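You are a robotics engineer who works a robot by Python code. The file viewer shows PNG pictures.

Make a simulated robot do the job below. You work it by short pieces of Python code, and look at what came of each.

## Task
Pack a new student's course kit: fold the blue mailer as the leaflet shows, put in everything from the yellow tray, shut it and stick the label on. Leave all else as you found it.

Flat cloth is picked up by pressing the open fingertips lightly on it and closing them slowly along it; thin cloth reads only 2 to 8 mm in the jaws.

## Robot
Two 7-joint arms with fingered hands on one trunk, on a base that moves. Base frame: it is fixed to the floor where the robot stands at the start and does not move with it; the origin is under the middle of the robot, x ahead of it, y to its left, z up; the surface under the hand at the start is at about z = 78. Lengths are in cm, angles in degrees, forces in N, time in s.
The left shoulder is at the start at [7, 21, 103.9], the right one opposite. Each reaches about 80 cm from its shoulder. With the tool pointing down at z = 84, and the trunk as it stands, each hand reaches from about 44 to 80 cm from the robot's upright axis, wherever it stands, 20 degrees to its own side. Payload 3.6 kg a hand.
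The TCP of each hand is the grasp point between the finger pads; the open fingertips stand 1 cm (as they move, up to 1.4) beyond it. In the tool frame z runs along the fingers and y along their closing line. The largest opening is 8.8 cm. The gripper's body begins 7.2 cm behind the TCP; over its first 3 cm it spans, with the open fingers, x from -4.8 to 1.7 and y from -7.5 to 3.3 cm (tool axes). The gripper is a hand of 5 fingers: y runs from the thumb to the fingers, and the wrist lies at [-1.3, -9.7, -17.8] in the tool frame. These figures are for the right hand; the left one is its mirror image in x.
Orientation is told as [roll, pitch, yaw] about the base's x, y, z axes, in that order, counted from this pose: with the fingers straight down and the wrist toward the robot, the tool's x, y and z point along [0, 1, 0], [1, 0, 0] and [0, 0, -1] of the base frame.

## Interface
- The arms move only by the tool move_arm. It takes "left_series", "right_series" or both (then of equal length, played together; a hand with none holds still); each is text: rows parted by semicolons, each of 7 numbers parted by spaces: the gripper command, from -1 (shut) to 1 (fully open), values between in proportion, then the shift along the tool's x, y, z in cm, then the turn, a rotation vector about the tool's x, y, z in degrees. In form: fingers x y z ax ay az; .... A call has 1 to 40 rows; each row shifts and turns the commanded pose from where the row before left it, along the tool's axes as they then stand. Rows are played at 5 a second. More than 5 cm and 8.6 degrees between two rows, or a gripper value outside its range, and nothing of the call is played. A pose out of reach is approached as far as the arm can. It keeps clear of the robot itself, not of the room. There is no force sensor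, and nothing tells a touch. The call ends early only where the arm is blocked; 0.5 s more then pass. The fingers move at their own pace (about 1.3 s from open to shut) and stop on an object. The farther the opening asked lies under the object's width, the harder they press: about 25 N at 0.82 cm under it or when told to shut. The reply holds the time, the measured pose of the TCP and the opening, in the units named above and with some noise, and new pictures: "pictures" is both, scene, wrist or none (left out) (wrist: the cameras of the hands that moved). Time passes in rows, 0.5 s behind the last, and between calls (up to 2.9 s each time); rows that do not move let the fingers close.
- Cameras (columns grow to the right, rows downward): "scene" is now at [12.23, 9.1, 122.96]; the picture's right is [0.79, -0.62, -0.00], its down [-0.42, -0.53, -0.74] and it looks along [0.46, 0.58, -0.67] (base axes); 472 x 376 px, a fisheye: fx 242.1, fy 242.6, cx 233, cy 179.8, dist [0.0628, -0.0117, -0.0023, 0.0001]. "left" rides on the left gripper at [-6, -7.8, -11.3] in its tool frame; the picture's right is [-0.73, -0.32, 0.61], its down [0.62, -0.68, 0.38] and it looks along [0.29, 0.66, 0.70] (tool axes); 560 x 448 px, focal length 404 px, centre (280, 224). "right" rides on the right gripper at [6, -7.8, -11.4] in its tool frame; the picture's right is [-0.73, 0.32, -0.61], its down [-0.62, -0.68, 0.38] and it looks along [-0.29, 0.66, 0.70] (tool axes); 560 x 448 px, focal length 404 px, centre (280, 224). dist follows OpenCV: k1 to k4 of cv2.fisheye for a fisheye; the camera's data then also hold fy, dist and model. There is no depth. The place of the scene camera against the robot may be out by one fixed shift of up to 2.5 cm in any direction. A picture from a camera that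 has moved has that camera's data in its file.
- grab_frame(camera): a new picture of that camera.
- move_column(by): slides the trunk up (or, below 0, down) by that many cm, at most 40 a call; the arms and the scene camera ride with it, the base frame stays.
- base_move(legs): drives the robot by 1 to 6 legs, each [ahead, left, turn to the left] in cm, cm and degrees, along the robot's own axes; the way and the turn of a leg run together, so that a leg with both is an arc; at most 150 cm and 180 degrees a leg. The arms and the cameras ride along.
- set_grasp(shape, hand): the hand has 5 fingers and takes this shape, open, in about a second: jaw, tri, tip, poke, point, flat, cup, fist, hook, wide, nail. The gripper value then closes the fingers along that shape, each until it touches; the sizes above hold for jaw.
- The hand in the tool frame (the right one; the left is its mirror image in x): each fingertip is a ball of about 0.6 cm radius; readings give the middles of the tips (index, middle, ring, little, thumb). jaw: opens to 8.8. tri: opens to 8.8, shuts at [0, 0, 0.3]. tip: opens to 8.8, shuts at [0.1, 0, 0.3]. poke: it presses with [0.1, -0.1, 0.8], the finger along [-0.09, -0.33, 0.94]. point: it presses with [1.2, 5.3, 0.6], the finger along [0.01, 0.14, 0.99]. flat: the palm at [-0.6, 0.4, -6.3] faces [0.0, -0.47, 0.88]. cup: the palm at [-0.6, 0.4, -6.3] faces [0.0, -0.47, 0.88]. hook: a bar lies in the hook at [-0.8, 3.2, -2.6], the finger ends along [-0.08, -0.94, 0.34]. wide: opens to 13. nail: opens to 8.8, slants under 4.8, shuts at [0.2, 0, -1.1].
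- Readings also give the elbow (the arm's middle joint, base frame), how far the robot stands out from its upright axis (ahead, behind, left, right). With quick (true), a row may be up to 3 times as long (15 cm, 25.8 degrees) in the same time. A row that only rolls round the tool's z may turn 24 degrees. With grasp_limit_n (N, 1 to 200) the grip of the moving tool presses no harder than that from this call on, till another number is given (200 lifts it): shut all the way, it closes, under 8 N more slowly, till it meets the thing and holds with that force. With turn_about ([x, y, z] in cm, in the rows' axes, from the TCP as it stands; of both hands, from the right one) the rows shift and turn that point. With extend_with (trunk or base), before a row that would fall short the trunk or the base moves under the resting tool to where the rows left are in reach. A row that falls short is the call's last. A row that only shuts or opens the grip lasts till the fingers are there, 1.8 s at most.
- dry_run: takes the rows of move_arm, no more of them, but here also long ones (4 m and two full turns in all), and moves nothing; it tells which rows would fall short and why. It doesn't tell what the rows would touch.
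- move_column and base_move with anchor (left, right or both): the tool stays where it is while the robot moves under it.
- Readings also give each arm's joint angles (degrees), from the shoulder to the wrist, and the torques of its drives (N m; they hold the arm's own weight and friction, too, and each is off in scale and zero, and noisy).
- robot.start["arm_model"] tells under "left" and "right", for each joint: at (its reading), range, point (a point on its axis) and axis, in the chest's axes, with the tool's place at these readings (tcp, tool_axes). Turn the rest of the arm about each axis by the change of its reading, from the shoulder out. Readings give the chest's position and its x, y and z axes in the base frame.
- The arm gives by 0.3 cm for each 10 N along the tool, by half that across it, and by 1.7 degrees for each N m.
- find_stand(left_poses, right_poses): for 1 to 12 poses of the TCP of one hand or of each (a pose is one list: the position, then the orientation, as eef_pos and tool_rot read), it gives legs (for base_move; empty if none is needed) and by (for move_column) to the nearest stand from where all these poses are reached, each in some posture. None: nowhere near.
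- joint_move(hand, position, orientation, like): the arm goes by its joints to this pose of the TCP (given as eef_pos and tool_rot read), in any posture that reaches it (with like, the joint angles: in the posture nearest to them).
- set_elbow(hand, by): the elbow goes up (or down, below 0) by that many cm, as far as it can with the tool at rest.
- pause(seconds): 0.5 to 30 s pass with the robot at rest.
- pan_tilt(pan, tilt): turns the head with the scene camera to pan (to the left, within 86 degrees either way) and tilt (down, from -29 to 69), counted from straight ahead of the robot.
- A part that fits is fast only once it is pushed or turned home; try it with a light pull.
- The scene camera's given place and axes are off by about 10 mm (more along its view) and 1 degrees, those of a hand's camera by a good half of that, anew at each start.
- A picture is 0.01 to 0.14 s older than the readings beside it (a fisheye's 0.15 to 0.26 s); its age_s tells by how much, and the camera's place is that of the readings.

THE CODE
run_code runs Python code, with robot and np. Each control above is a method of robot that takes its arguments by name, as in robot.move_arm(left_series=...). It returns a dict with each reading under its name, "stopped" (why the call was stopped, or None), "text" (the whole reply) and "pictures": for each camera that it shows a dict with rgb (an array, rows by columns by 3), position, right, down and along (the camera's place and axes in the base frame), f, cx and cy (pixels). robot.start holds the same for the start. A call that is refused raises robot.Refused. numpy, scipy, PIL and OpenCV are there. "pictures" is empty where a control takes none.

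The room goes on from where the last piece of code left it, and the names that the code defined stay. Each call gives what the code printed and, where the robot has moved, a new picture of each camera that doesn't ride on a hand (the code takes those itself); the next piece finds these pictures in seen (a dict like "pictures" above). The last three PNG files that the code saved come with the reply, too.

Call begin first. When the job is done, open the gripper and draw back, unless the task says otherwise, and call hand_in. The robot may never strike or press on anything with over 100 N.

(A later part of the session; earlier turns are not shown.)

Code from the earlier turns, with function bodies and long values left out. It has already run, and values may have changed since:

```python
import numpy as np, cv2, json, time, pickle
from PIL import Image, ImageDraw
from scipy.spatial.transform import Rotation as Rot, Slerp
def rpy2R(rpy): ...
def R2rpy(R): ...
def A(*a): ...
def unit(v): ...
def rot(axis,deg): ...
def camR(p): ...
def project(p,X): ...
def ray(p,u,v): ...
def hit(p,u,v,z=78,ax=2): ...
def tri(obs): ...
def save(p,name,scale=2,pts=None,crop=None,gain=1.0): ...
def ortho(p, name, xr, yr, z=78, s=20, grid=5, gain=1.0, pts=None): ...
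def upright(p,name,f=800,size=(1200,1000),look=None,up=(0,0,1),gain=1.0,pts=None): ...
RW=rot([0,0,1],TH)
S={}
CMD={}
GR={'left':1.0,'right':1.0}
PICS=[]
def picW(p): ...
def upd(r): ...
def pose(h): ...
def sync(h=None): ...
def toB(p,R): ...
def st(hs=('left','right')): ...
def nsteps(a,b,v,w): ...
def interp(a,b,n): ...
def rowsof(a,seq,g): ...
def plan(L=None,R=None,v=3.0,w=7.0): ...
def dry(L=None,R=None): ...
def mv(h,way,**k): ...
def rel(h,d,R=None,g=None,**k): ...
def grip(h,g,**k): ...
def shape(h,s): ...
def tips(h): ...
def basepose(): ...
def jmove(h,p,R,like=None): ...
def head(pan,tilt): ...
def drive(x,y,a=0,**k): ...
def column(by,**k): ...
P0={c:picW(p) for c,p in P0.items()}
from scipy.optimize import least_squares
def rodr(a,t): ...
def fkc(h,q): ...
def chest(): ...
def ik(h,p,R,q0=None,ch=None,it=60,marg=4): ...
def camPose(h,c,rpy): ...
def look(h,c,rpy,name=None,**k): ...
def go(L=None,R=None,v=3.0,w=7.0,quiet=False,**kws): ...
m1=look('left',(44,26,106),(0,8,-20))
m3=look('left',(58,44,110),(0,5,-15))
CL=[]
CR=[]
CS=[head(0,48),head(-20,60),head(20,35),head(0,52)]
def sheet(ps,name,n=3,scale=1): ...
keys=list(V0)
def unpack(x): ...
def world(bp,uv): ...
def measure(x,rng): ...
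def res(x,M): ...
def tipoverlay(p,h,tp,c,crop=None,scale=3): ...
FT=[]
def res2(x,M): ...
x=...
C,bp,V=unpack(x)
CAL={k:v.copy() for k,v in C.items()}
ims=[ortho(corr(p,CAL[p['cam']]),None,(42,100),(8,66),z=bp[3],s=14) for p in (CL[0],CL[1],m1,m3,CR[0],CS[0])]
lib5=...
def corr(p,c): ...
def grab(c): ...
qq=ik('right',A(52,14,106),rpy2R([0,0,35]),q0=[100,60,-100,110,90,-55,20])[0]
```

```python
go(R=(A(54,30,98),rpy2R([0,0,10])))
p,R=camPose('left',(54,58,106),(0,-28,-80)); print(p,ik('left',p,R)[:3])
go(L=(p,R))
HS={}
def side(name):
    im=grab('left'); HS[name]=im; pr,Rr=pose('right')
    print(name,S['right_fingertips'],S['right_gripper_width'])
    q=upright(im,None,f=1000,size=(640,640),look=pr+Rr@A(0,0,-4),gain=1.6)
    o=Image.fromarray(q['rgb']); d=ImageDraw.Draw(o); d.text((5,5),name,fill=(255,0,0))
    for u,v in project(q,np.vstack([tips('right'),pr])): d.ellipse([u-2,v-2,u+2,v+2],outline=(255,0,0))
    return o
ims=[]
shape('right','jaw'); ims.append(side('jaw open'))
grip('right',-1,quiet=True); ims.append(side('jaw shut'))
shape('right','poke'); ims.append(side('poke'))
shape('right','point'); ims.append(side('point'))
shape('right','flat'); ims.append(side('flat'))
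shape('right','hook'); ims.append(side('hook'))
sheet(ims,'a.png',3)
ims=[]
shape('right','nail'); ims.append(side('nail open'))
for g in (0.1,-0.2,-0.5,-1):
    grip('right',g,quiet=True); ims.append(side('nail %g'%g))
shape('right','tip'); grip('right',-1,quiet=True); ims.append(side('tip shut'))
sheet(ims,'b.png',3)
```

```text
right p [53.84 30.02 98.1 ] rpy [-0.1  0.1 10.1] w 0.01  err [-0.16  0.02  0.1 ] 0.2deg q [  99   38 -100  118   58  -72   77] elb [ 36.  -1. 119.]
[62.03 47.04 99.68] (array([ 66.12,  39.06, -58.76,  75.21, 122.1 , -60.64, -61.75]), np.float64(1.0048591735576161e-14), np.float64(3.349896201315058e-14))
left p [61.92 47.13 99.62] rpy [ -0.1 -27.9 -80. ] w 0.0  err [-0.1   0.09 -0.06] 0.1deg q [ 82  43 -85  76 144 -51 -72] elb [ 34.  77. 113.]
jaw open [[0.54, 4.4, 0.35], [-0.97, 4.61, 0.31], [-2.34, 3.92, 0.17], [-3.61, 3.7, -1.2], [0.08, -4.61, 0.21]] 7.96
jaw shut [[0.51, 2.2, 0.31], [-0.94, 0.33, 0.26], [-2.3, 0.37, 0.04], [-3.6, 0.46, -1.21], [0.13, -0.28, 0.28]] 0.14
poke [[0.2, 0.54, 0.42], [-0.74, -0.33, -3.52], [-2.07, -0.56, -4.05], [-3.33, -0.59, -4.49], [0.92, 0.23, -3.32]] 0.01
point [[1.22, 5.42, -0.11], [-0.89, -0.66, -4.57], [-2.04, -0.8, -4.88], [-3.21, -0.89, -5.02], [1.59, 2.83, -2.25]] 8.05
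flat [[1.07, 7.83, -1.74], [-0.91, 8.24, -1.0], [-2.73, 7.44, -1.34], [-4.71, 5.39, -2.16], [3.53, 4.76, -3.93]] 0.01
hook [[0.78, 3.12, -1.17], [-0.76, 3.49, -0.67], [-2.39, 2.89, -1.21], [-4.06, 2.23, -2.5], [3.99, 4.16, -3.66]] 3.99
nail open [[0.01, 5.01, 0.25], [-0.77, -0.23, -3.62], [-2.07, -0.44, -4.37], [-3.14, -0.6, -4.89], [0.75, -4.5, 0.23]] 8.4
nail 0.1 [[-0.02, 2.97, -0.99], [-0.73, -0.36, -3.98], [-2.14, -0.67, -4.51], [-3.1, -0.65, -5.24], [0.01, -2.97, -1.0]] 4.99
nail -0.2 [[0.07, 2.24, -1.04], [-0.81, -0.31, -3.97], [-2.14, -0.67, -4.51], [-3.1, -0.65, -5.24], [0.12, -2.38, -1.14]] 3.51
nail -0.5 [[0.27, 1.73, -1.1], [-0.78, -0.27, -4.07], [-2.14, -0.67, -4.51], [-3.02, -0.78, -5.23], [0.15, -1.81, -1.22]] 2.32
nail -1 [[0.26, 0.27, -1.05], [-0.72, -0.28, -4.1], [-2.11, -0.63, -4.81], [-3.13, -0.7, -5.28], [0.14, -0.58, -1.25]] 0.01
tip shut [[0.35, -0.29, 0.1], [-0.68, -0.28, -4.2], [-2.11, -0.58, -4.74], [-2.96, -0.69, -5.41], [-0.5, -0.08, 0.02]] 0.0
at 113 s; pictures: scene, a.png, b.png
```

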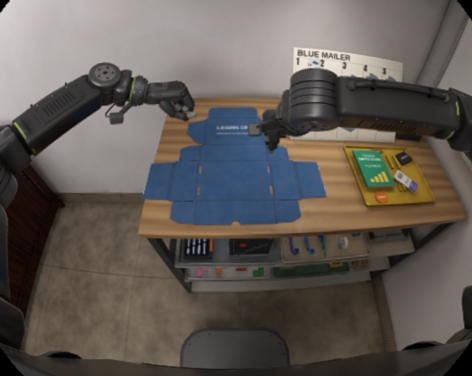

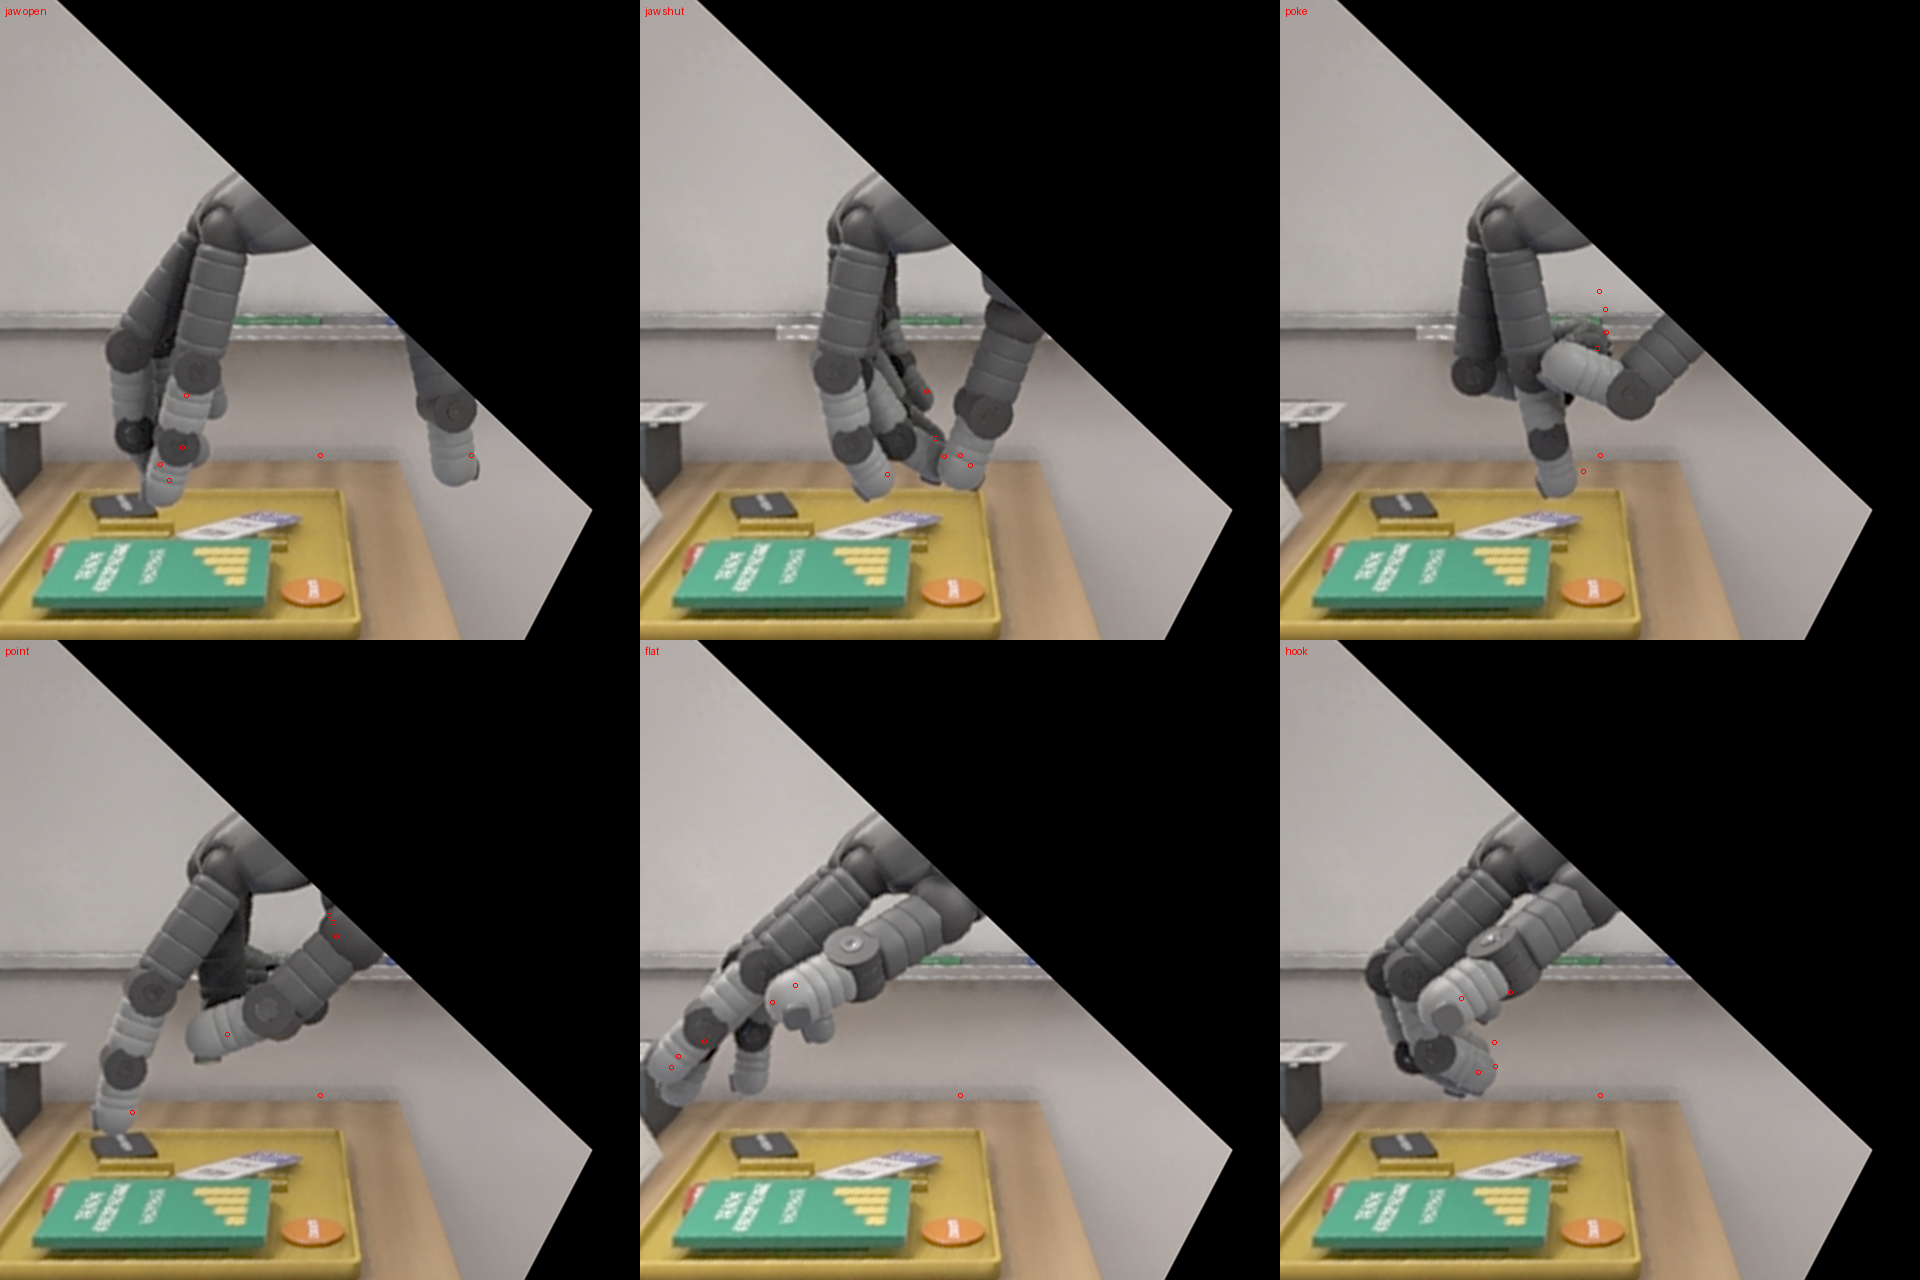

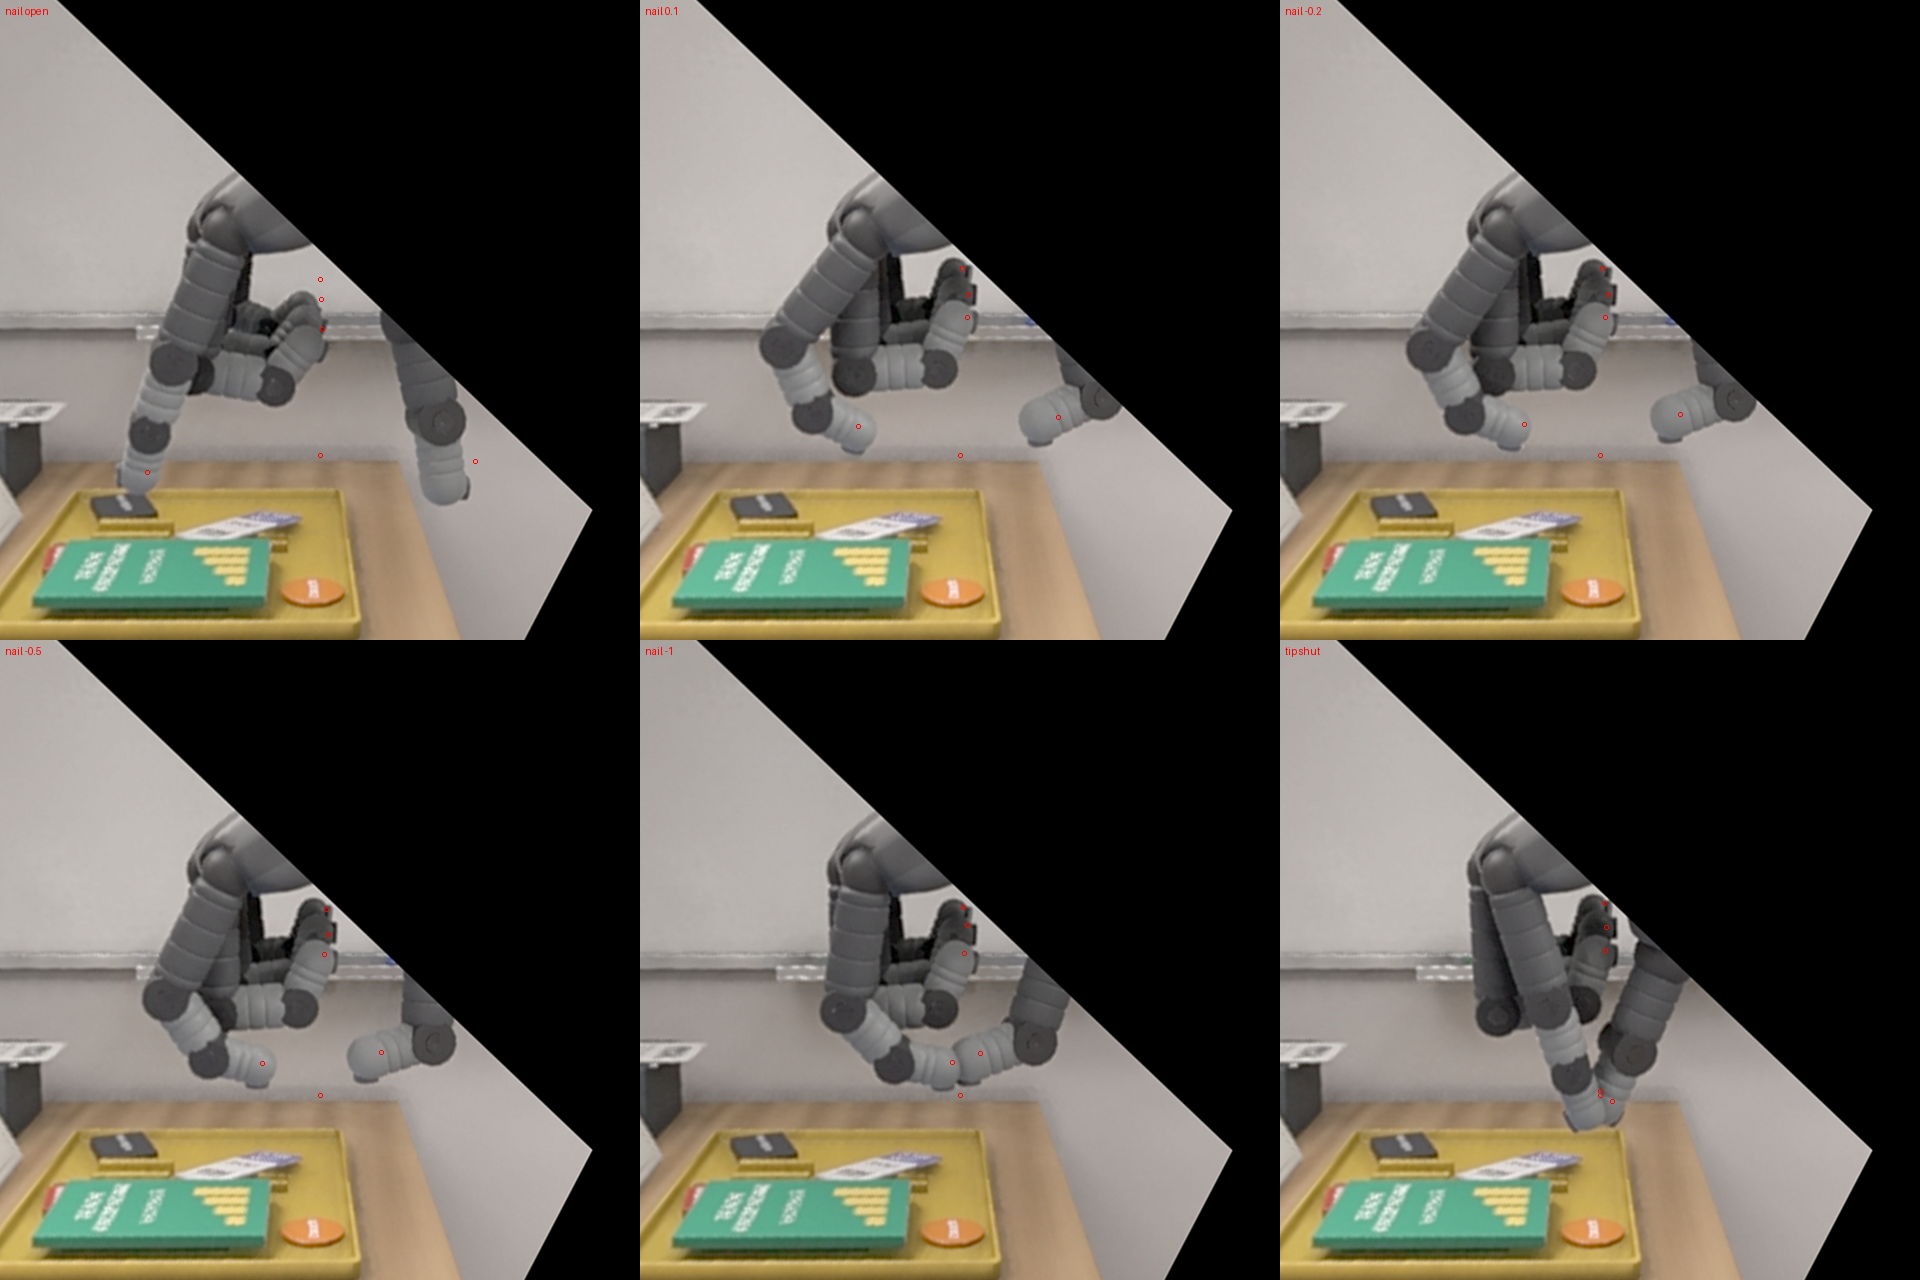

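```python
def wait(s=1.0): upd(robot.pause(seconds=s))
def shape(h,s,t=2.0):
    upd(robot.set_grasp(shape=s,hand=h)); GR[h]=1.0
    if t: wait(t)
go(R=(A(60,22,92),rpy2R([0,0,5])))
p,R=camPose('left',(52,62,101),(0,-40,-86)); print(p,ik('left',p,R)[:3])
go(L=(p,R))
def planeview(im,O,e1,e2,r1,r2,s=24,gain=1.6,name=''):
    a=r1[0]+(np.arange(int((r1[1]-r1[0])*s))+.5)/s; b=r2[0]+(np.arange(int((r2[1]-r2[0])*s))+.5)/s
    Aa,Bb=np.meshgrid(a,b); P=O+Aa.reshape(-1,1)*e1+Bb.reshape(-1,1)*e2
    uv=(project(im,P)-.5).reshape(Aa.shape+(2,)).astype(np.float32)
    o=Image.fromarray(cv2.remap((255*(im['rgb']/255.)**(1/gain)).astype(np.uint8),uv[...,0],uv[...,1],cv2.INTER_CUBIC)); d=ImageDraw.Draw(o,'RGBA')
    for k in range(int(np.ceil(r1[0]/2))*2,int(r1[1])+1,2): d.line([(k-r1[0])*s,0,(k-r1[0])*s,o.height],fill=(255,255,0,70)); d.text(((k-r1[0])*s+2,2),str(k),fill=(255,0,0))
    for k in range(int(np.ceil(r2[0]/2))*2,int(r2[1])+1,2): d.line([0,(k-r2[0])*s,o.width,(k-r2[0])*s],fill=(255,255,0,70)); d.text((2,(k-r2[0])*s),str(k),fill=(255,0,0))
    d.text((30,20),name,fill=(255,0,0)); return o
def side(name):
    im=grab('left'); HS[name]=im; pr,Rr=pose('right'); print(name,S['right_fingertips'],S['right_gripper_width'])
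    return planeview(im,pr,Rr[:,1],Rr[:,2],(-16,11),(-22,3),s=22,name=name)
ims=[]
shape('right','jaw'); ims.append(side('jaw open'))
grip('right',-1,quiet=True); wait(1.5); ims.append(side('jaw shut'))
shape('right','poke'); ims.append(side('poke'))
shape('right','point'); ims.append(side('point'))
shape('right','flat'); ims.append(side('flat'))
shape('right','fist'); ims.append(side('fist'))
sheet(ims,'a.png',3)
```

```text
right p [59.98 22.1  91.83] rpy [0.  0.  5.2] w 0.0  err [-0.02  0.1  -0.17] 0.2deg q [  93   45 -104  106   53  -60   70] elb [ 34.  -4. 116.]
[58.91 49.21 97.36] (array([ 51.51,  39.37, -43.54,  74.75, 129.  , -68.91, -74.86]), np.float64(4.8841738066824975e-14), np.float64(2.611676932317027e-14))
left p [58.91 49.02 97.27] rpy [  0.2 -40.2 -86.1] w 0.0  err [ 0.   -0.19 -0.09] 0.3deg q [ 63  46 -67  75 148 -60 -85] elb [ 31.  78. 107.]
jaw open [[0.5, 4.93, 0.19], [-0.95, 4.92, 0.32], [-2.3, 4.99, 0.01], [-3.6, 4.77, -1.55], [-0.01, -5.08, 0.19]] 8.49
jaw shut [[0.43, -0.08, 0.3], [-0.81, 0.05, 0.35], [-2.31, 0.25, -0.06], [-3.58, 0.45, -0.99], [-0.09, 0.04, 0.03]] 0.0
poke [[0.17, 0.01, 0.15], [-0.69, -0.3, -3.92], [-2.14, -0.53, -4.55], [-3.13, -0.77, -5.11], [0.49, -0.32, -3.41]] 0.0
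point [[1.11, 4.91, 0.25], [-0.73, -0.59, -4.83], [-2.09, -0.78, -5.31], [-3.09, -0.76, -5.61], [1.47, 2.57, -2.31]] 0.0
flat [[1.04, 7.8, -1.68], [-1.0, 8.91, -1.6], [-2.79, 8.17, -2.02], [-4.59, 6.27, -3.07], [3.45, 4.66, -3.98]] 0.0
fist [[0.45, -0.51, -4.88], [-0.78, -0.59, -4.87], [-2.14, -0.73, -5.31], [-3.07, -0.81, -5.65], [1.74, 1.45, -1.59]] 8.04
at 138 s; pictures: scene, a.png
```

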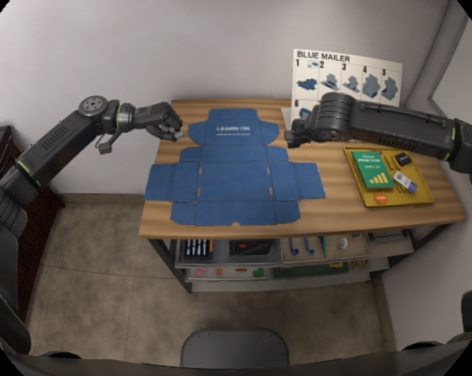

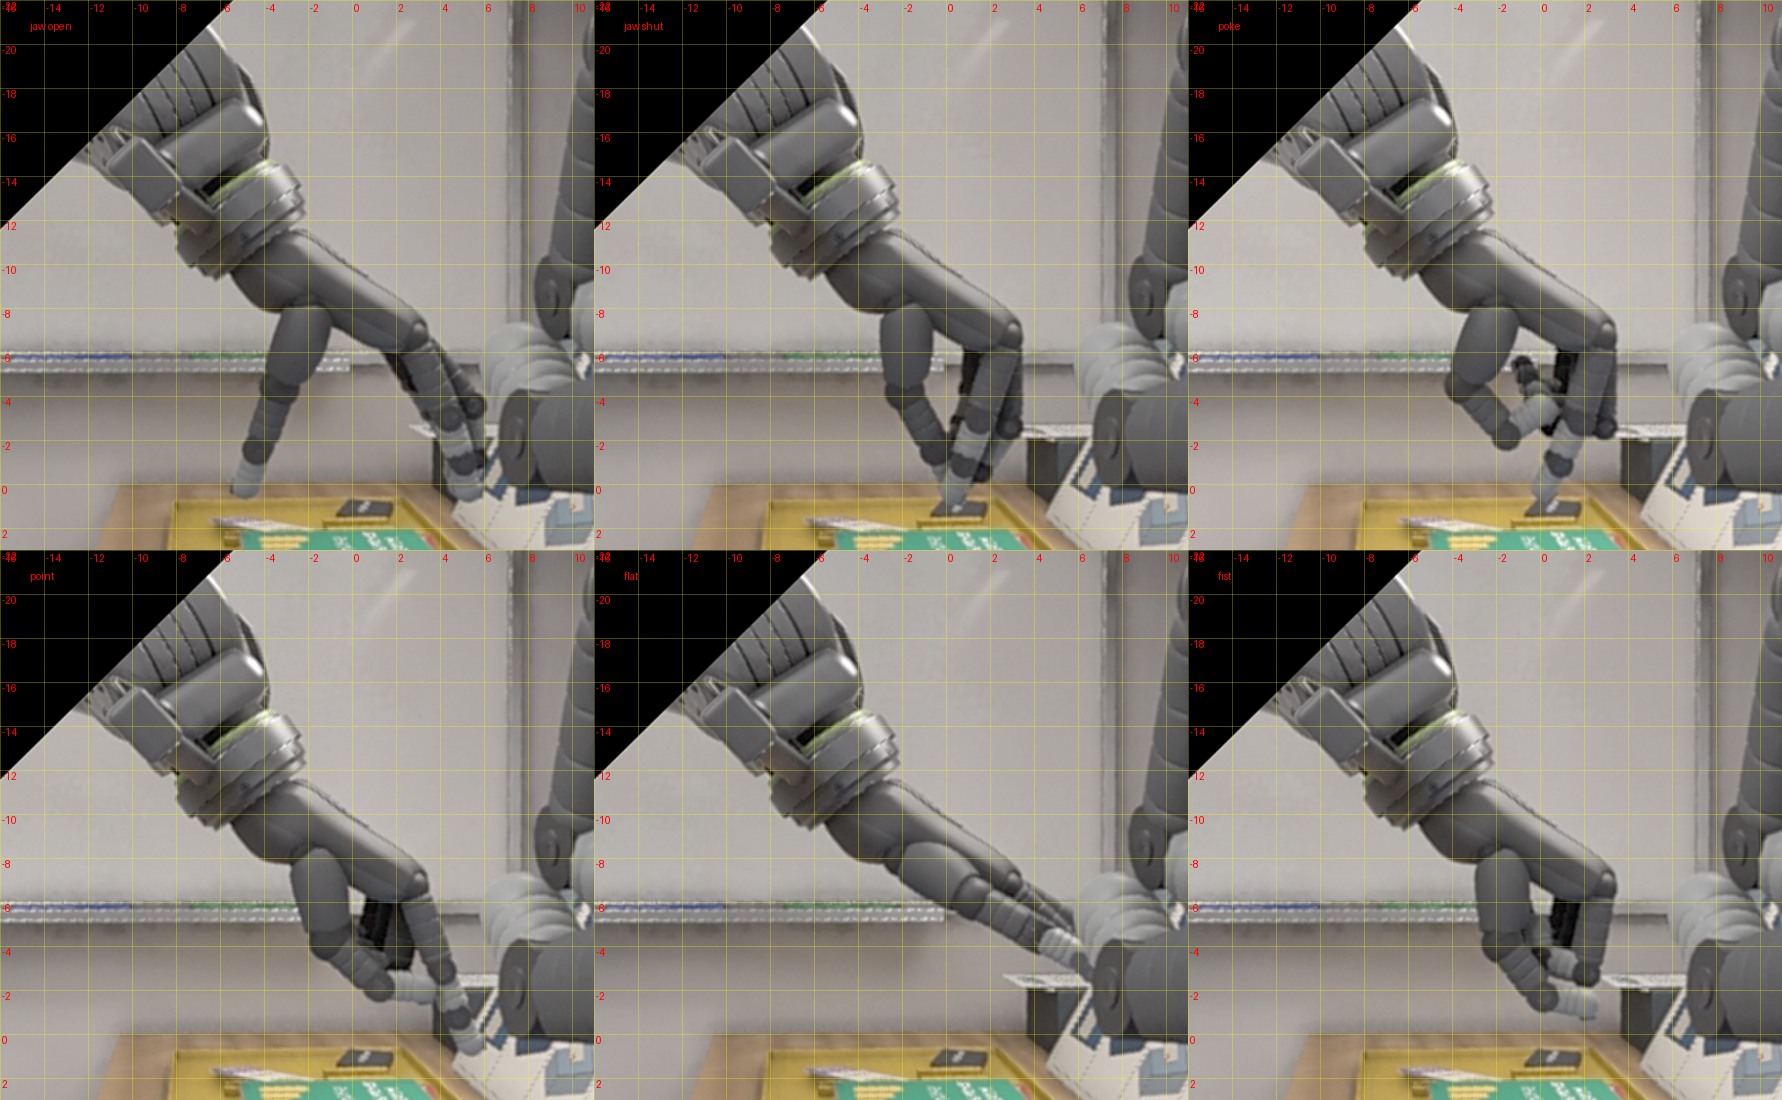

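```python
lib6=r'''
def mirror(P): return [(u,-v) for u,v in P]
PAN={}
def addp(n,par,hp,ax,poly): PAN[n]=dict(par=par,hp=A(hp[0],hp[1],0),ax=A(ax[0],ax[1],0),poly=np.array([(u,v,0) for u,v in poly],float))
addp('base',None,(0,0),(1,0),[(-7.15,-10.8),(-7.15,10.8),(7.15,10.8),(7.15,-10.8)])
addp('F','base',(-7.15,0),(0,1),[(-7.15,-10.5),(-14.38,-10.5),(-14.38,-1.1),(-13.6,-0.78),(-13.3,0),(-13.6,0.78),(-14.38,1.1),(-14.38,10.5),(-7.15,10.5)])
addp('B','base',(7.15,0),(0,-1),[(7.15,-10.5),(14.42,-10.5),(14.42,10.5),(7.15,10.5)])
addp('L','B',(14.42,0),(0,-1),[(14.42,-9.7),(28.45,-9.7),(28.45,9.7),(14.42,9.7)])
addp('T','L',(28.45,0),(0,-1),[(28.45,-9.2),(33.0,-9.2),(34.5,-8.6),(35.15,-7.1),(35.15,7.1),(34.5,8.6),(33.0,9.2),(28.45,9.2)])
for sd,sg in (('l',1),('r',-1)):
    m=(lambda P:P) if sg>0 else mirror
    addp('F'+sd,'F',(0,10.5*sg),(sg,0),m([(-7.35,10.5),(-14.22,10.5),(-13.98,14.75),(-12.65,17.2),(-7.55,17.2)]))
    addp('B'+sd,'B',(0,10.5*sg),(sg,0),m([(7.35,10.5),(14.22,10.5),(13.98,14.75),(12.65,17.2),(7.55,17.2)]))
    addp('W'+sd,'L',(0,9.7*sg),(sg,0),m([(14.6,9.7),(15.1,11.2),(16.3,12.8),(18.2,14.4),(20.6,16.05),(25.5,16.05),(27.75,9.7)]))
    addp('S'+sd,'base',(0,10.8*sg),(sg,0),m([(-7.25,10.8),(-7.25,18.15),(7.25,18.15),(7.25,10.8)]))
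    addp('P'+sd,'S'+sd,(0,18.15*sg),(sg,0),m([(-6.9,18.15),(-6.9,18.8),(6.9,18.8),(6.9,18.15)]))
    addp('I'+sd,'P'+sd,(0,18.8*sg),(sg,0),m([(-6.9,18.8),(-6.6,25.85),(-5.1,25.85),(-4.9,26.2),(-2.55,26.2),(-2.35,25.85),(2.35,25.85),(2.55,26.2),(4.9,26.2),(5.1,25.85),(6.6,25.85),(6.9,18.8)]))
ZB=78.2
BX=dict(x=61.4,y=37.25,yaw=0.75,z=ZB,rx=0,ry=0,**{n:0.0 for n in PAN if n!='base'})
def frames(b):
    Rb=Rot.from_euler('xyz',[b['rx'],b['ry'],b['yaw']],degrees=True).as_matrix()
    T={'base':(Rb,A(b['x'],b['y'],b['z']))}
    for n,p in PAN.items():
        if n=='base': continue
        R,t=T[p['par']]; Ri=rodr(p['ax'],np.radians(b[n])); T[n]=(R@Ri,t+R@(p['hp']-Ri@p['hp']))
    return T
def bpt(n,u,v,w=0,b=None):
    R,t=frames(b or BX)[n]; return R@A(u,v,w)+t
def B2W(u,v,w,b=None):
    b=b or BX; return rot([0,0,1],b['yaw'])@A(u,v,w)+A(b['x'],b['y'],ZB)
def W2B(p,b=None):
    b=b or BX; return (np.array(p)-A(b['x'],b['y'],ZB))@rot([0,0,1],b['yaw'])
def BR(rpy,b=None): return rot([0,0,1],(b or BX)['yaw'])@rpy2R(rpy)
def polys(b):
    T=frames(b); return {n:PAN[n]['poly']@T[n][0].T+T[n][1] for n in PAN}
def dense(P,k=6):
    Q=np.roll(P,-1,0); return (P[:,None]+(Q-P)[:,None]*(np.arange(k)/k)[None,:,None]).reshape(-1,3)
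def overlay(p,b=None,scale=2,crop=None,gain=1.3,names=None,col=(255,255,0,150),draw=True):
    b=b or BX; im=Image.fromarray((255*(p['rgb']/255.)**(1/gain)).astype(np.uint8)); o=np.zeros(2)
    if crop: im=im.crop(crop); o=A(*crop[:2])
    im=im.resize((int(im.width*scale),int(im.height*scale)),Image.LANCZOS); d=ImageDraw.Draw(im,'RGBA')
    if draw:
        for n,P in polys(b).items():
            if names and n not in names: continue
            D=dense(P)
            if p.get('model')!='fisheye' and ((D-p['position'])@p['along']).min()<1: continue
            uv=(project(p,D)-o)*scale; d.line([tuple(q) for q in uv]+[tuple(uv[0])],fill=col,width=1)
    return im
def autocrop(p,b=None,m=25):
    uv=project(p,np.vstack(list(polys(b or BX).values()))); H,W=p['rgb'].shape[:2]
    return (int(max(0,uv[:,0].min()-m)),int(max(0,uv[:,1].min()-m)),int(min(W,uv[:,0].max()+m)),int(min(H,uv[:,1].max()+m)))
def sheet(ps,name,n=3,scale=1):
    ims=[Image.fromarray(p['rgb']) if isinstance(p,dict) else p for p in ps]
    w=max(i.width for i in ims); h=max(i.height for i in ims); o=Image.new('RGB',(w*n,h*((len(ims)+n-1)//n)))
    for k,i in enumerate(ims): o.paste(i,(w*(k%n),h*(k//n)))
    if scale!=1: o=o.resize((int(o.width*scale),int(o.height*scale)),Image.LANCZOS)
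    o.save(name)
def wait(s=1.0): upd(robot.pause(seconds=s))
SH={'left':'fist','right':'fist'}
def shape(h,s,t=2.0):
    upd(robot.set_grasp(shape=s,hand=h)); GR[h]=1.0; SH[h]=s
    if t: wait(t)
# capsule model (right hand, tool frame)
MCP=[(0.9,2.7,-6.7),(-0.8,2.7,-7.0),(-2.3,2.4,-7.0),(-3.8,1.8,-7.2)]
def curled(i):
    x=MCP[i][0]; return [MCP[i],(x,2.7-0.35*(i-1),-2.6-0.3*(i-1)),(x,0.3,-2.7-0.4*(i-1)),(x,-0.5,-4.5)]
def chains(s,g=1.0):
    o=(g+1)/2
    if s in('jaw','tri','tip'):
        op=[[MCP[0],(0.7,4.4,-3.2),(0.6,4.9,-1.0),(0.5,4.9,0.2)],[MCP[1],(-0.9,5.5,-3.6),(-0.9,5.5,-1.1),(-0.9,5,0.3)],[MCP[2],(-2.3,5,-3.7),(-2.3,5.2,-1.3),(-2.3,5,0)],[MCP[3],(-3.7,4,-4.5),(-3.6,4.6,-2.8),(-3.6,4.8,-1.6)],[(0.3,-2.2,-7.2),(0.2,-3.4,-4.5),(0,-4.4,-1.5),(0,-5,0.1)]]
        sh=[[MCP[0],(0.7,1.4,-3.0),(0.6,0.9,-0.9),(0.5,0.5,0.3)],[MCP[1],(-0.9,2.7,-2.6),(-0.9,1.6,-0.6),(-0.9,0.5,0.3)],[MCP[2],(-2.3,2.2,-2.9),(-2.3,1.3,-0.9),(-2.3,0.5,0)],[MCP[3],(-3.7,1.2,-3.8),(-3.6,0.9,-2.2),(-3.6,0.7,-1)],[(0.3,-1.9,-7.2),(0.2,-2.0,-4.2),(0,-0.7,-1.4),(0,-0.5,0.2)]]
        c=[np.array(a)*o+np.array(b)*(1-o) for a,b in zip(op,sh)]
        if s!='jaw': c[2]=curled(2); c[3]=curled(3)
        if s=='tip': c[1]=curled(1)
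        return c
    if s=='nail':
        y=0.55+4.4*o
        return [[MCP[0],(0.5,2.4+y*0.85,-3.0),(0.3,y+1.3,-1.6),(0.1,y,-1.05)],curled(1),curled(2),curled(3),[(0.3,-2.2,-7.2),(0.2,-2.2-0.5*y,-4.4),(0.1,-y-1.7,-1.7),(0.1,-y,-1.1)]]
    if s=='poke': return [[MCP[0],(0.5,1.4,-3.0),(0.3,0.7,-0.9),(0.15,0,0.2)],curled(1),curled(2),curled(3),[(0.3,-2.2,-7.2),(0.4,-3.5,-4.5),(0.5,-1.7,-2.3),(0.5,-0.3,-3.4)]]
    if s=='point': return [[MCP[0],(1.0,4.0,-3.0),(1.1,4.7,-0.9),(1.15,5.1,0.1)],curled(1),curled(2),curled(3),[(0.5,-1.7,-7.2),(1.0,-1.3,-4.3),(1.4,1.1,-2.2),(1.5,2.7,-2.2)]]
    if s=='fist': return [[MCP[0],(0.7,2.3,-2.8),(0.6,0.3,-3),(0.5,-0.5,-4.8)],curled(1),curled(2),curled(3),[(0.5,-1.9,-7.2),(1.0,-1.9,-4.1),(1.5,0,-1.8),(1.6,1.6,-1.6)]]
    if s=='flat':
        tp=[(1.04,7.9,-1.7),(-1,8.9,-1.6),(-2.8,8.2,-2),(-4.6,6.3,-3.1)]
        return [[m,t] for m,t in zip(MCP,tp)]+[[(0.8,-1.7,-7.6),(2.2,1.0,-6.4),(3.45,4.66,-4)]]
    raise KeyError(s)
def spheres(h,p,R,s=None,g=None,arm=None):
    s=s or SH[h]; g=GR[h] if g is None else g; out=[]
    def cap(a,b,r1,r2,tag):
        a=np.array(a,float); b=np.array(b,float); n=max(2,int(np.linalg.norm(b-a)/(0.7*min(r1,r2)))+1)
        for t in np.linspace(0,1,n): out.append((*(a+(b-a)*t),r1+(r2-r1)*t,tag))
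    for i,c in enumerate(chains(s,g)):
        rr=[0.85,0.72,0.66,0.6] if i<4 else [1.35,1.05,0.72,0.62]
        if len(c)==2: rr=[0.85,0.6]
        if len(c)==3: rr=[1.3,1.0,0.62]
        for k in range(len(c)-1): cap(c[k],c[k+1],rr[k],rr[k+1],i)
    for m in MCP: cap((m[0]*0.6-0.5,-3.3,-9.8),m,1.8,0.95,5)
    cap((-1.3,-4.8,-11.7),(-1.3,-7,-14.3),3.0,3.4,6); cap((-1.3,-9.2,-17.2),(-1.3,-9.7,-17.8),5.0,5.2,6)
    cap((6.3,-8.6,-12.1),(6.5,-9.0,-12.6),2.0,2.0,7); cap((6.3,-8.8,-12.6),(1,-8.5,-15),1.3,1.3,7)
    o=np.array(out)
    if h=='left': o[:,0]*=-1
    o[:,:3]=o[:,:3]@R.T+p
    if arm is not None:
        ex=[(*(arm[5]+(arm[3]-arm[5])*t),4.6,8) for t in np.linspace(0,1,12)]; o=np.vstack([o,ex])
    return o
TAG=['index','middle','ring','little','thumb','palm','wrist','cam','arm']
from matplotlib.path import Path as MPath
'''
try:
    import matplotlib; print(matplotlib.__version__)
except Exception as e:
    print(e)
lib6=lib6.replace("from matplotlib.path import Path as MPath\n","")
lib6+=r'''
def polydist(P2,Q):
    # distance of 2D points Q to polygon P2 (0 inside)
    a=P2; b=np.roll(P2,-1,0); d=b-a; w=Q[:,None]-a[None]
    t=np.clip((w*d).sum(2)/(d*d).sum(1),0,1); dist=np.linalg.norm(w-t[...,None]*d,axis=2).min(1)
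    c=((a[:,1]>Q[:,1:2])!=(b[:,1]>Q[:,1:2]))&(Q[:,0:1]<d[:,0]*(Q[:,1:2]-a[:,1])/np.where(np.abs(d[:,1])<1e-9,1e-9,d[:,1])+a[:,0])
    return np.where(c.sum(1)%2==1,0,dist)
def pandist(sp,n,T):
    R,t=T[n]; q=(sp[:,:3]-t)@R; return np.hypot(polydist(PAN[n]['poly'][:,:2],q[:,:2]),q[:,2]+0.08)-0.08-sp[:,3]
def tabledist(sp):
    d=np.stack([44-sp[:,0],sp[:,1]-62.5,sp[:,2]-78.0],1); return np.linalg.norm(np.maximum(d,0),axis=1)+np.minimum(d.max(1),0)-sp[:,3]
def clear(h,p,R,b=None,s=None,g=None,thr=1.0,other=None,arm=None):
    sp=spheres(h,p,R,s,g,arm); T=frames(b or BX); out={}
    for n in list(PAN)+['table']:
        d=pandist(sp,n,T) if n!='table' else tabledist(sp); k=np.argmin(d)
        if d[k]<thr: out[n]='%s %.1f'%(TAG[int(sp[k,4])],d[k])
    if other is not None:
        D=np.linalg.norm(sp[:,None,:3]-other[None,:,:3],axis=2)-sp[:,None,3]-other[None,:,3]; i,j=np.unravel_index(np.argmin(D),D.shape)
        if D[i,j]<thr+3: out['other']='%s-%s %.1f'%(TAG[int(sp[i,4])],TAG[int(other[j,4])],D[i,j])
    return out
def other(h):
    o='left' if h=='right' else 'right'; return spheres(o,*CMD[o],arm=ik(o,*CMD[o],it=1)[3])
def at(h,pt,R,off):
    off=np.array(off,float).copy()
    if h=='left': off[0]*=-1
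    return np.array(pt,float)-R@off
'''
open('lib6.py','w').write(lib6); exec(lib6)
sc=grab('scene')
sheet([overlay(corr(CL[0],CAL['left']),scale=1.5),overlay(corr(CR[0],CAL['right']),scale=1.5)],'a.png',2)
im=overlay(sc,scale=3); d=ImageDraw.Draw(im,'RGBA')
for h in ('left','right'):
    for s in spheres(h,*pose(h),arm=ik(h,*pose(h),it=1)[3]):
        u,v=project(sc,s[:3])[0]*3; r=s[3]*242/np.linalg.norm(s[:3]-sc['position'])*3; d.ellipse([u-r,v-r,u+r,v+r],outline=(0,255,0,60))
im.save('b.png')
```

```text
No module named 'matplotlib'
at 138 s; pictures: a.png, b.png
```

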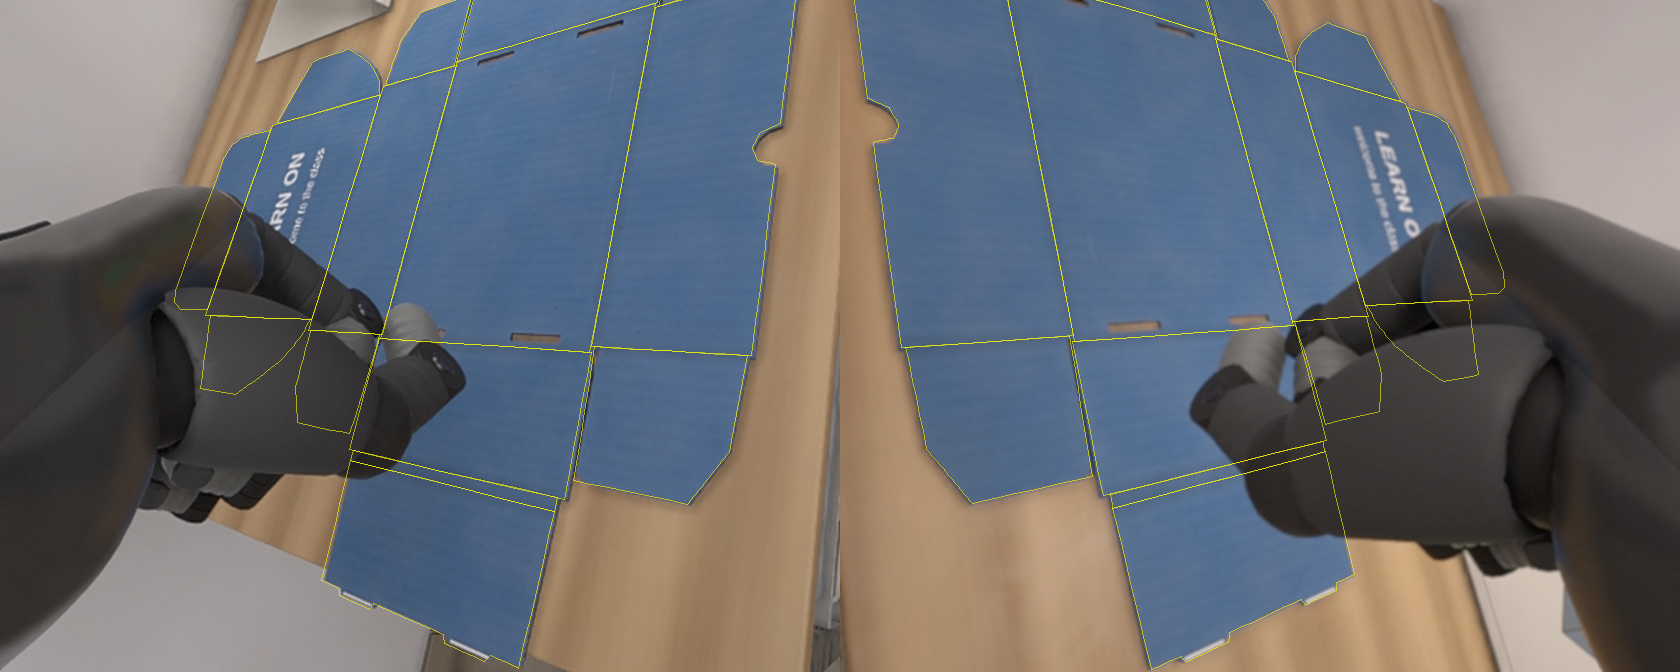

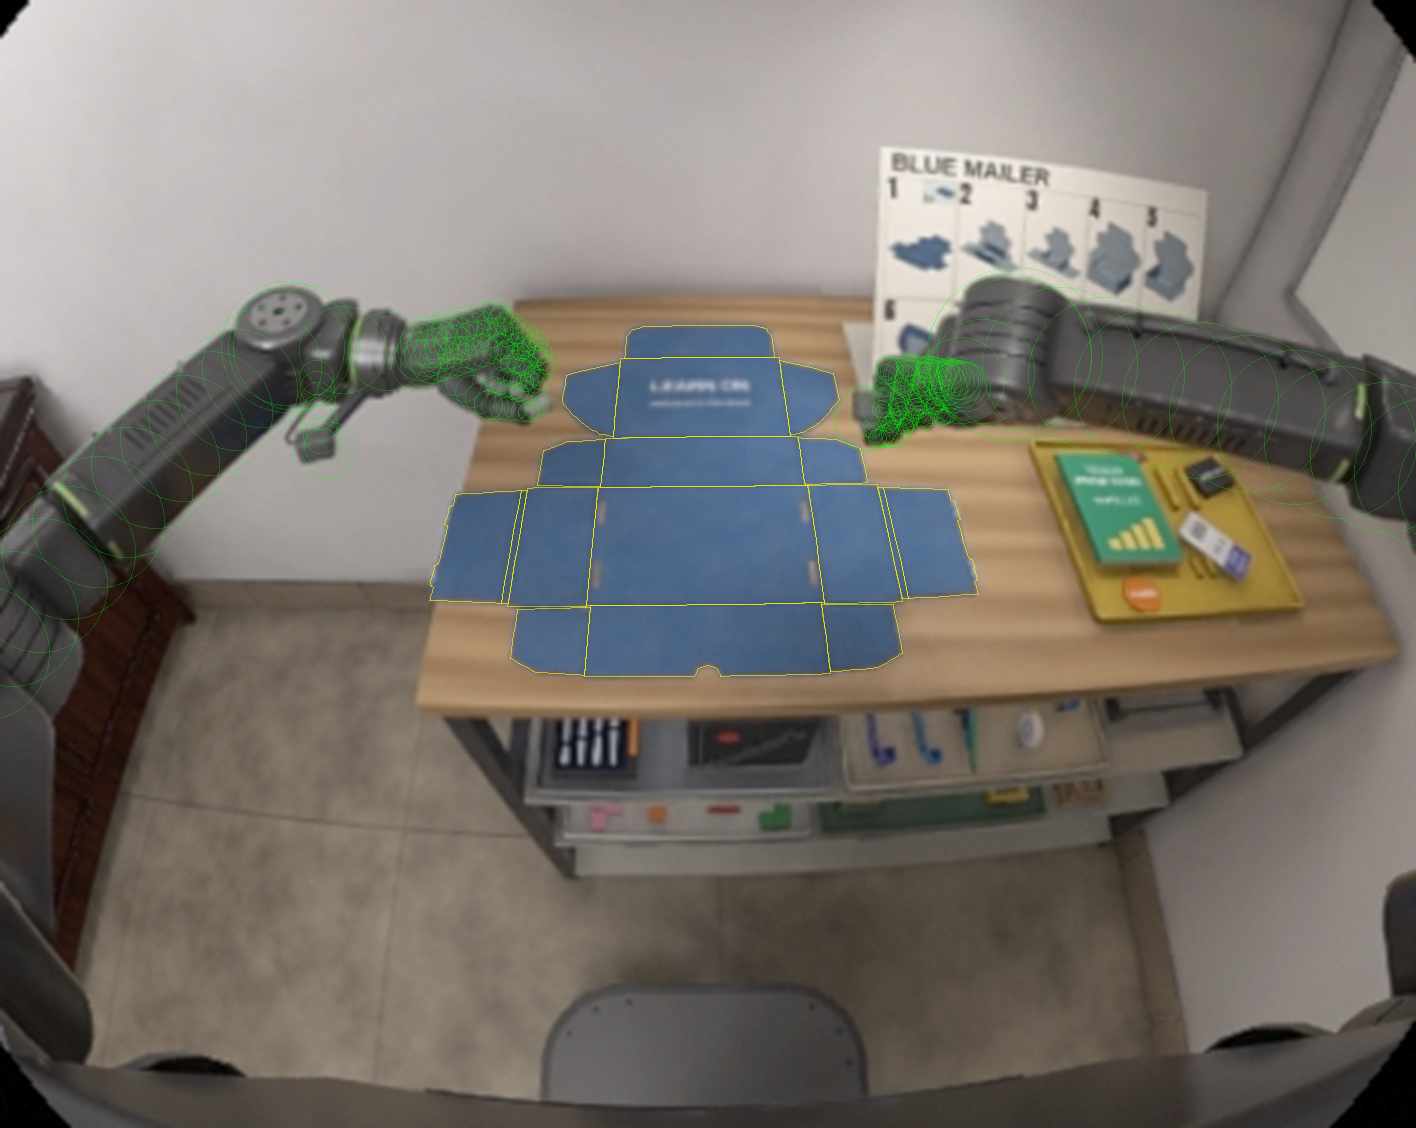

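```python
def jac(h):
    cp,cR=chest(); pp,RR,pts,axs=fkc(h,np.array(S[h+'_joint angles'])); return np.vstack([(np.cross(axs,pp-pts)/100)@cR.T]).T
TAU={}
def tare(hs=('left','right')):
    for h in hs: TAU[h]=np.array(S[h+'_joint torques'])
def force(h):
    J=jac(h); return -np.linalg.lstsq(J.T,np.array(S[h+'_joint torques'])-TAU[h],rcond=None)[0]
shape('left','jaw',0); shape('right','jaw')
RL=rpy2R([0,0,-45]); RR=rpy2R([0,0,45])
go(L=(A(62,49,90),RL),R=(A(62,25,90),RR))
print(clear('left',A(62,48,79.5),RL,other=spheres('right',A(62,26,79.5),RR)))
go(L=(A(62,48,80),RL),R=(A(62,26,80),RR),v=2); wait(0.5); tare()
for z in (79.6,79.3,79.1,78.9):
    go(L=(A(62,48,z),RL),R=(A(62,26,z),RR),quiet=True)
    for h in ('left','right'): print(z,h,pose(h)[0],'tips z',tips(h)[:,2]-0.6,'F',force(h))
```

```text
left p [62.   48.67 90.15] rpy [ -0.2   0.1 -45.1] w 8.16  err [ 0.   -0.33  0.15] 0.2deg q [  91   40 -105   90   87  -39    6] elb [ 35.  76. 116.]
right p [61.99 24.88 90.08] rpy [-0.1  0.  45.2] w 8.62  err [-0.01 -0.12  0.08] 0.2deg q [  90   42 -104   90   86  -39    6] elb [ 35.  -2. 115.]
{'base': 'middle 0.4', 'Sl': 'thumb 0.6', 'table': 'middle 0.6'}
left p [61.89 47.8  80.09] rpy [ -0.2   0.1 -45.1] w 8.16  err [-0.11 -0.2   0.09] 0.2deg q [  79   35 -106   81   80  -30    6] elb [ 36.  73. 110.]
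right p [62.01 25.92 79.96] rpy [-0.1  0.1 45.2] w 8.62  err [ 0.01 -0.08 -0.04] 0.2deg q [  80   36 -107   82   80  -29    6] elb [ 36.   0. 110.]
79.6 left [61.95 47.81 79.85] tips z [79.11 78.88 79.23 80.76 79.26] F [-2.44  1.94  3.02]
79.6 right [62.07 25.92 79.54] tips z [78.73 78.65 78.87 80.42 78.8 ] F [-2.67 -1.8   2.65]
79.3 left [62.02 47.72 79.29] tips z [78.55 78.32 78.67 80.2  78.7 ] F [-2.57  2.05  3.29]
79.3 right [61.95 25.86 79.14] tips z [78.35 78.27 78.48 80.03 78.38] F [-0.66  0.1   2.3 ]
79.1 left [61.92 47.89 79.17] tips z [78.43 78.2  78.55 80.08 78.58] F [-2.09  1.77  3.17]
79.1 right [61.98 25.85 79.1 ] tips z [78.32 78.24 78.46 80.01 78.33] F [-1.65 -2.79  5.61]
78.9 left [61.94 47.82 79.29] tips z [78.59 78.36 78.73 80.25 78.65] F [-0.38  1.05  6.18]
78.9 right [61.93 25.85 79.11] tips z [78.37 78.28 78.51 80.06 78.3 ] F [-0.24 -0.93  7.33]
at 150 s; pictures: scene
```

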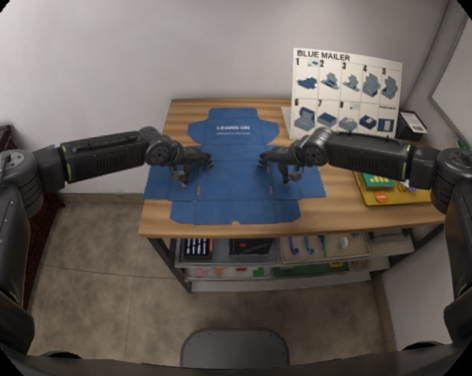

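```python
d=A(-8,12,0)
go(L=(CMD['left'][0]+d,None),R=(CMD['right'][0]+d,None),v=0.8)
go(L=(CMD['left'][0]+A(0,0,3),None),R=(CMD['right'][0]+A(0,0,3),None),v=1.0,quiet=True)
go(L=(A(52,66,92),None),R=(A(54,26,92),None))
drive(-4,48,0)
BX['x']-=8; BX['y']+=12
sc=head(0,50); overlay(sc,scale=5,crop=autocrop(sc)).save('a.png')
```

```text
left p [54.08 59.45 79.21] rpy [ -0.1  -0.3 -45.2] w 8.17  err [ 0.08 -0.55  0.31] 0.4deg q [  79   59 -111   99   81  -24   -3] elb [ 28.  83. 111.]
right p [54.3  37.87 79.18] rpy [-0.3 -0.6 44.9] w 8.6  err [ 0.3  -0.13  0.28] 0.7deg q [  74   27 -103   96   46  -41   45] elb [ 37.   4. 107.]
left p [52.   65.89 91.89] rpy [ -0.2   0.1 -45. ] w 8.16  err [-0.   -0.11 -0.11] 0.2deg q [  90   75 -102  108   96  -43  -17] elb [ 20.  87. 116.]
right p [54.13 25.93 91.92] rpy [-0.1  0.  45.2] w 8.6  err [ 0.13 -0.07 -0.08] 0.2deg q [  90   50 -102  112   71  -44   24] elb [ 32.  -6. 115.]
base [-4.21 48.18  0.4 ] None
at 162 s; pictures: scene, a.png
```

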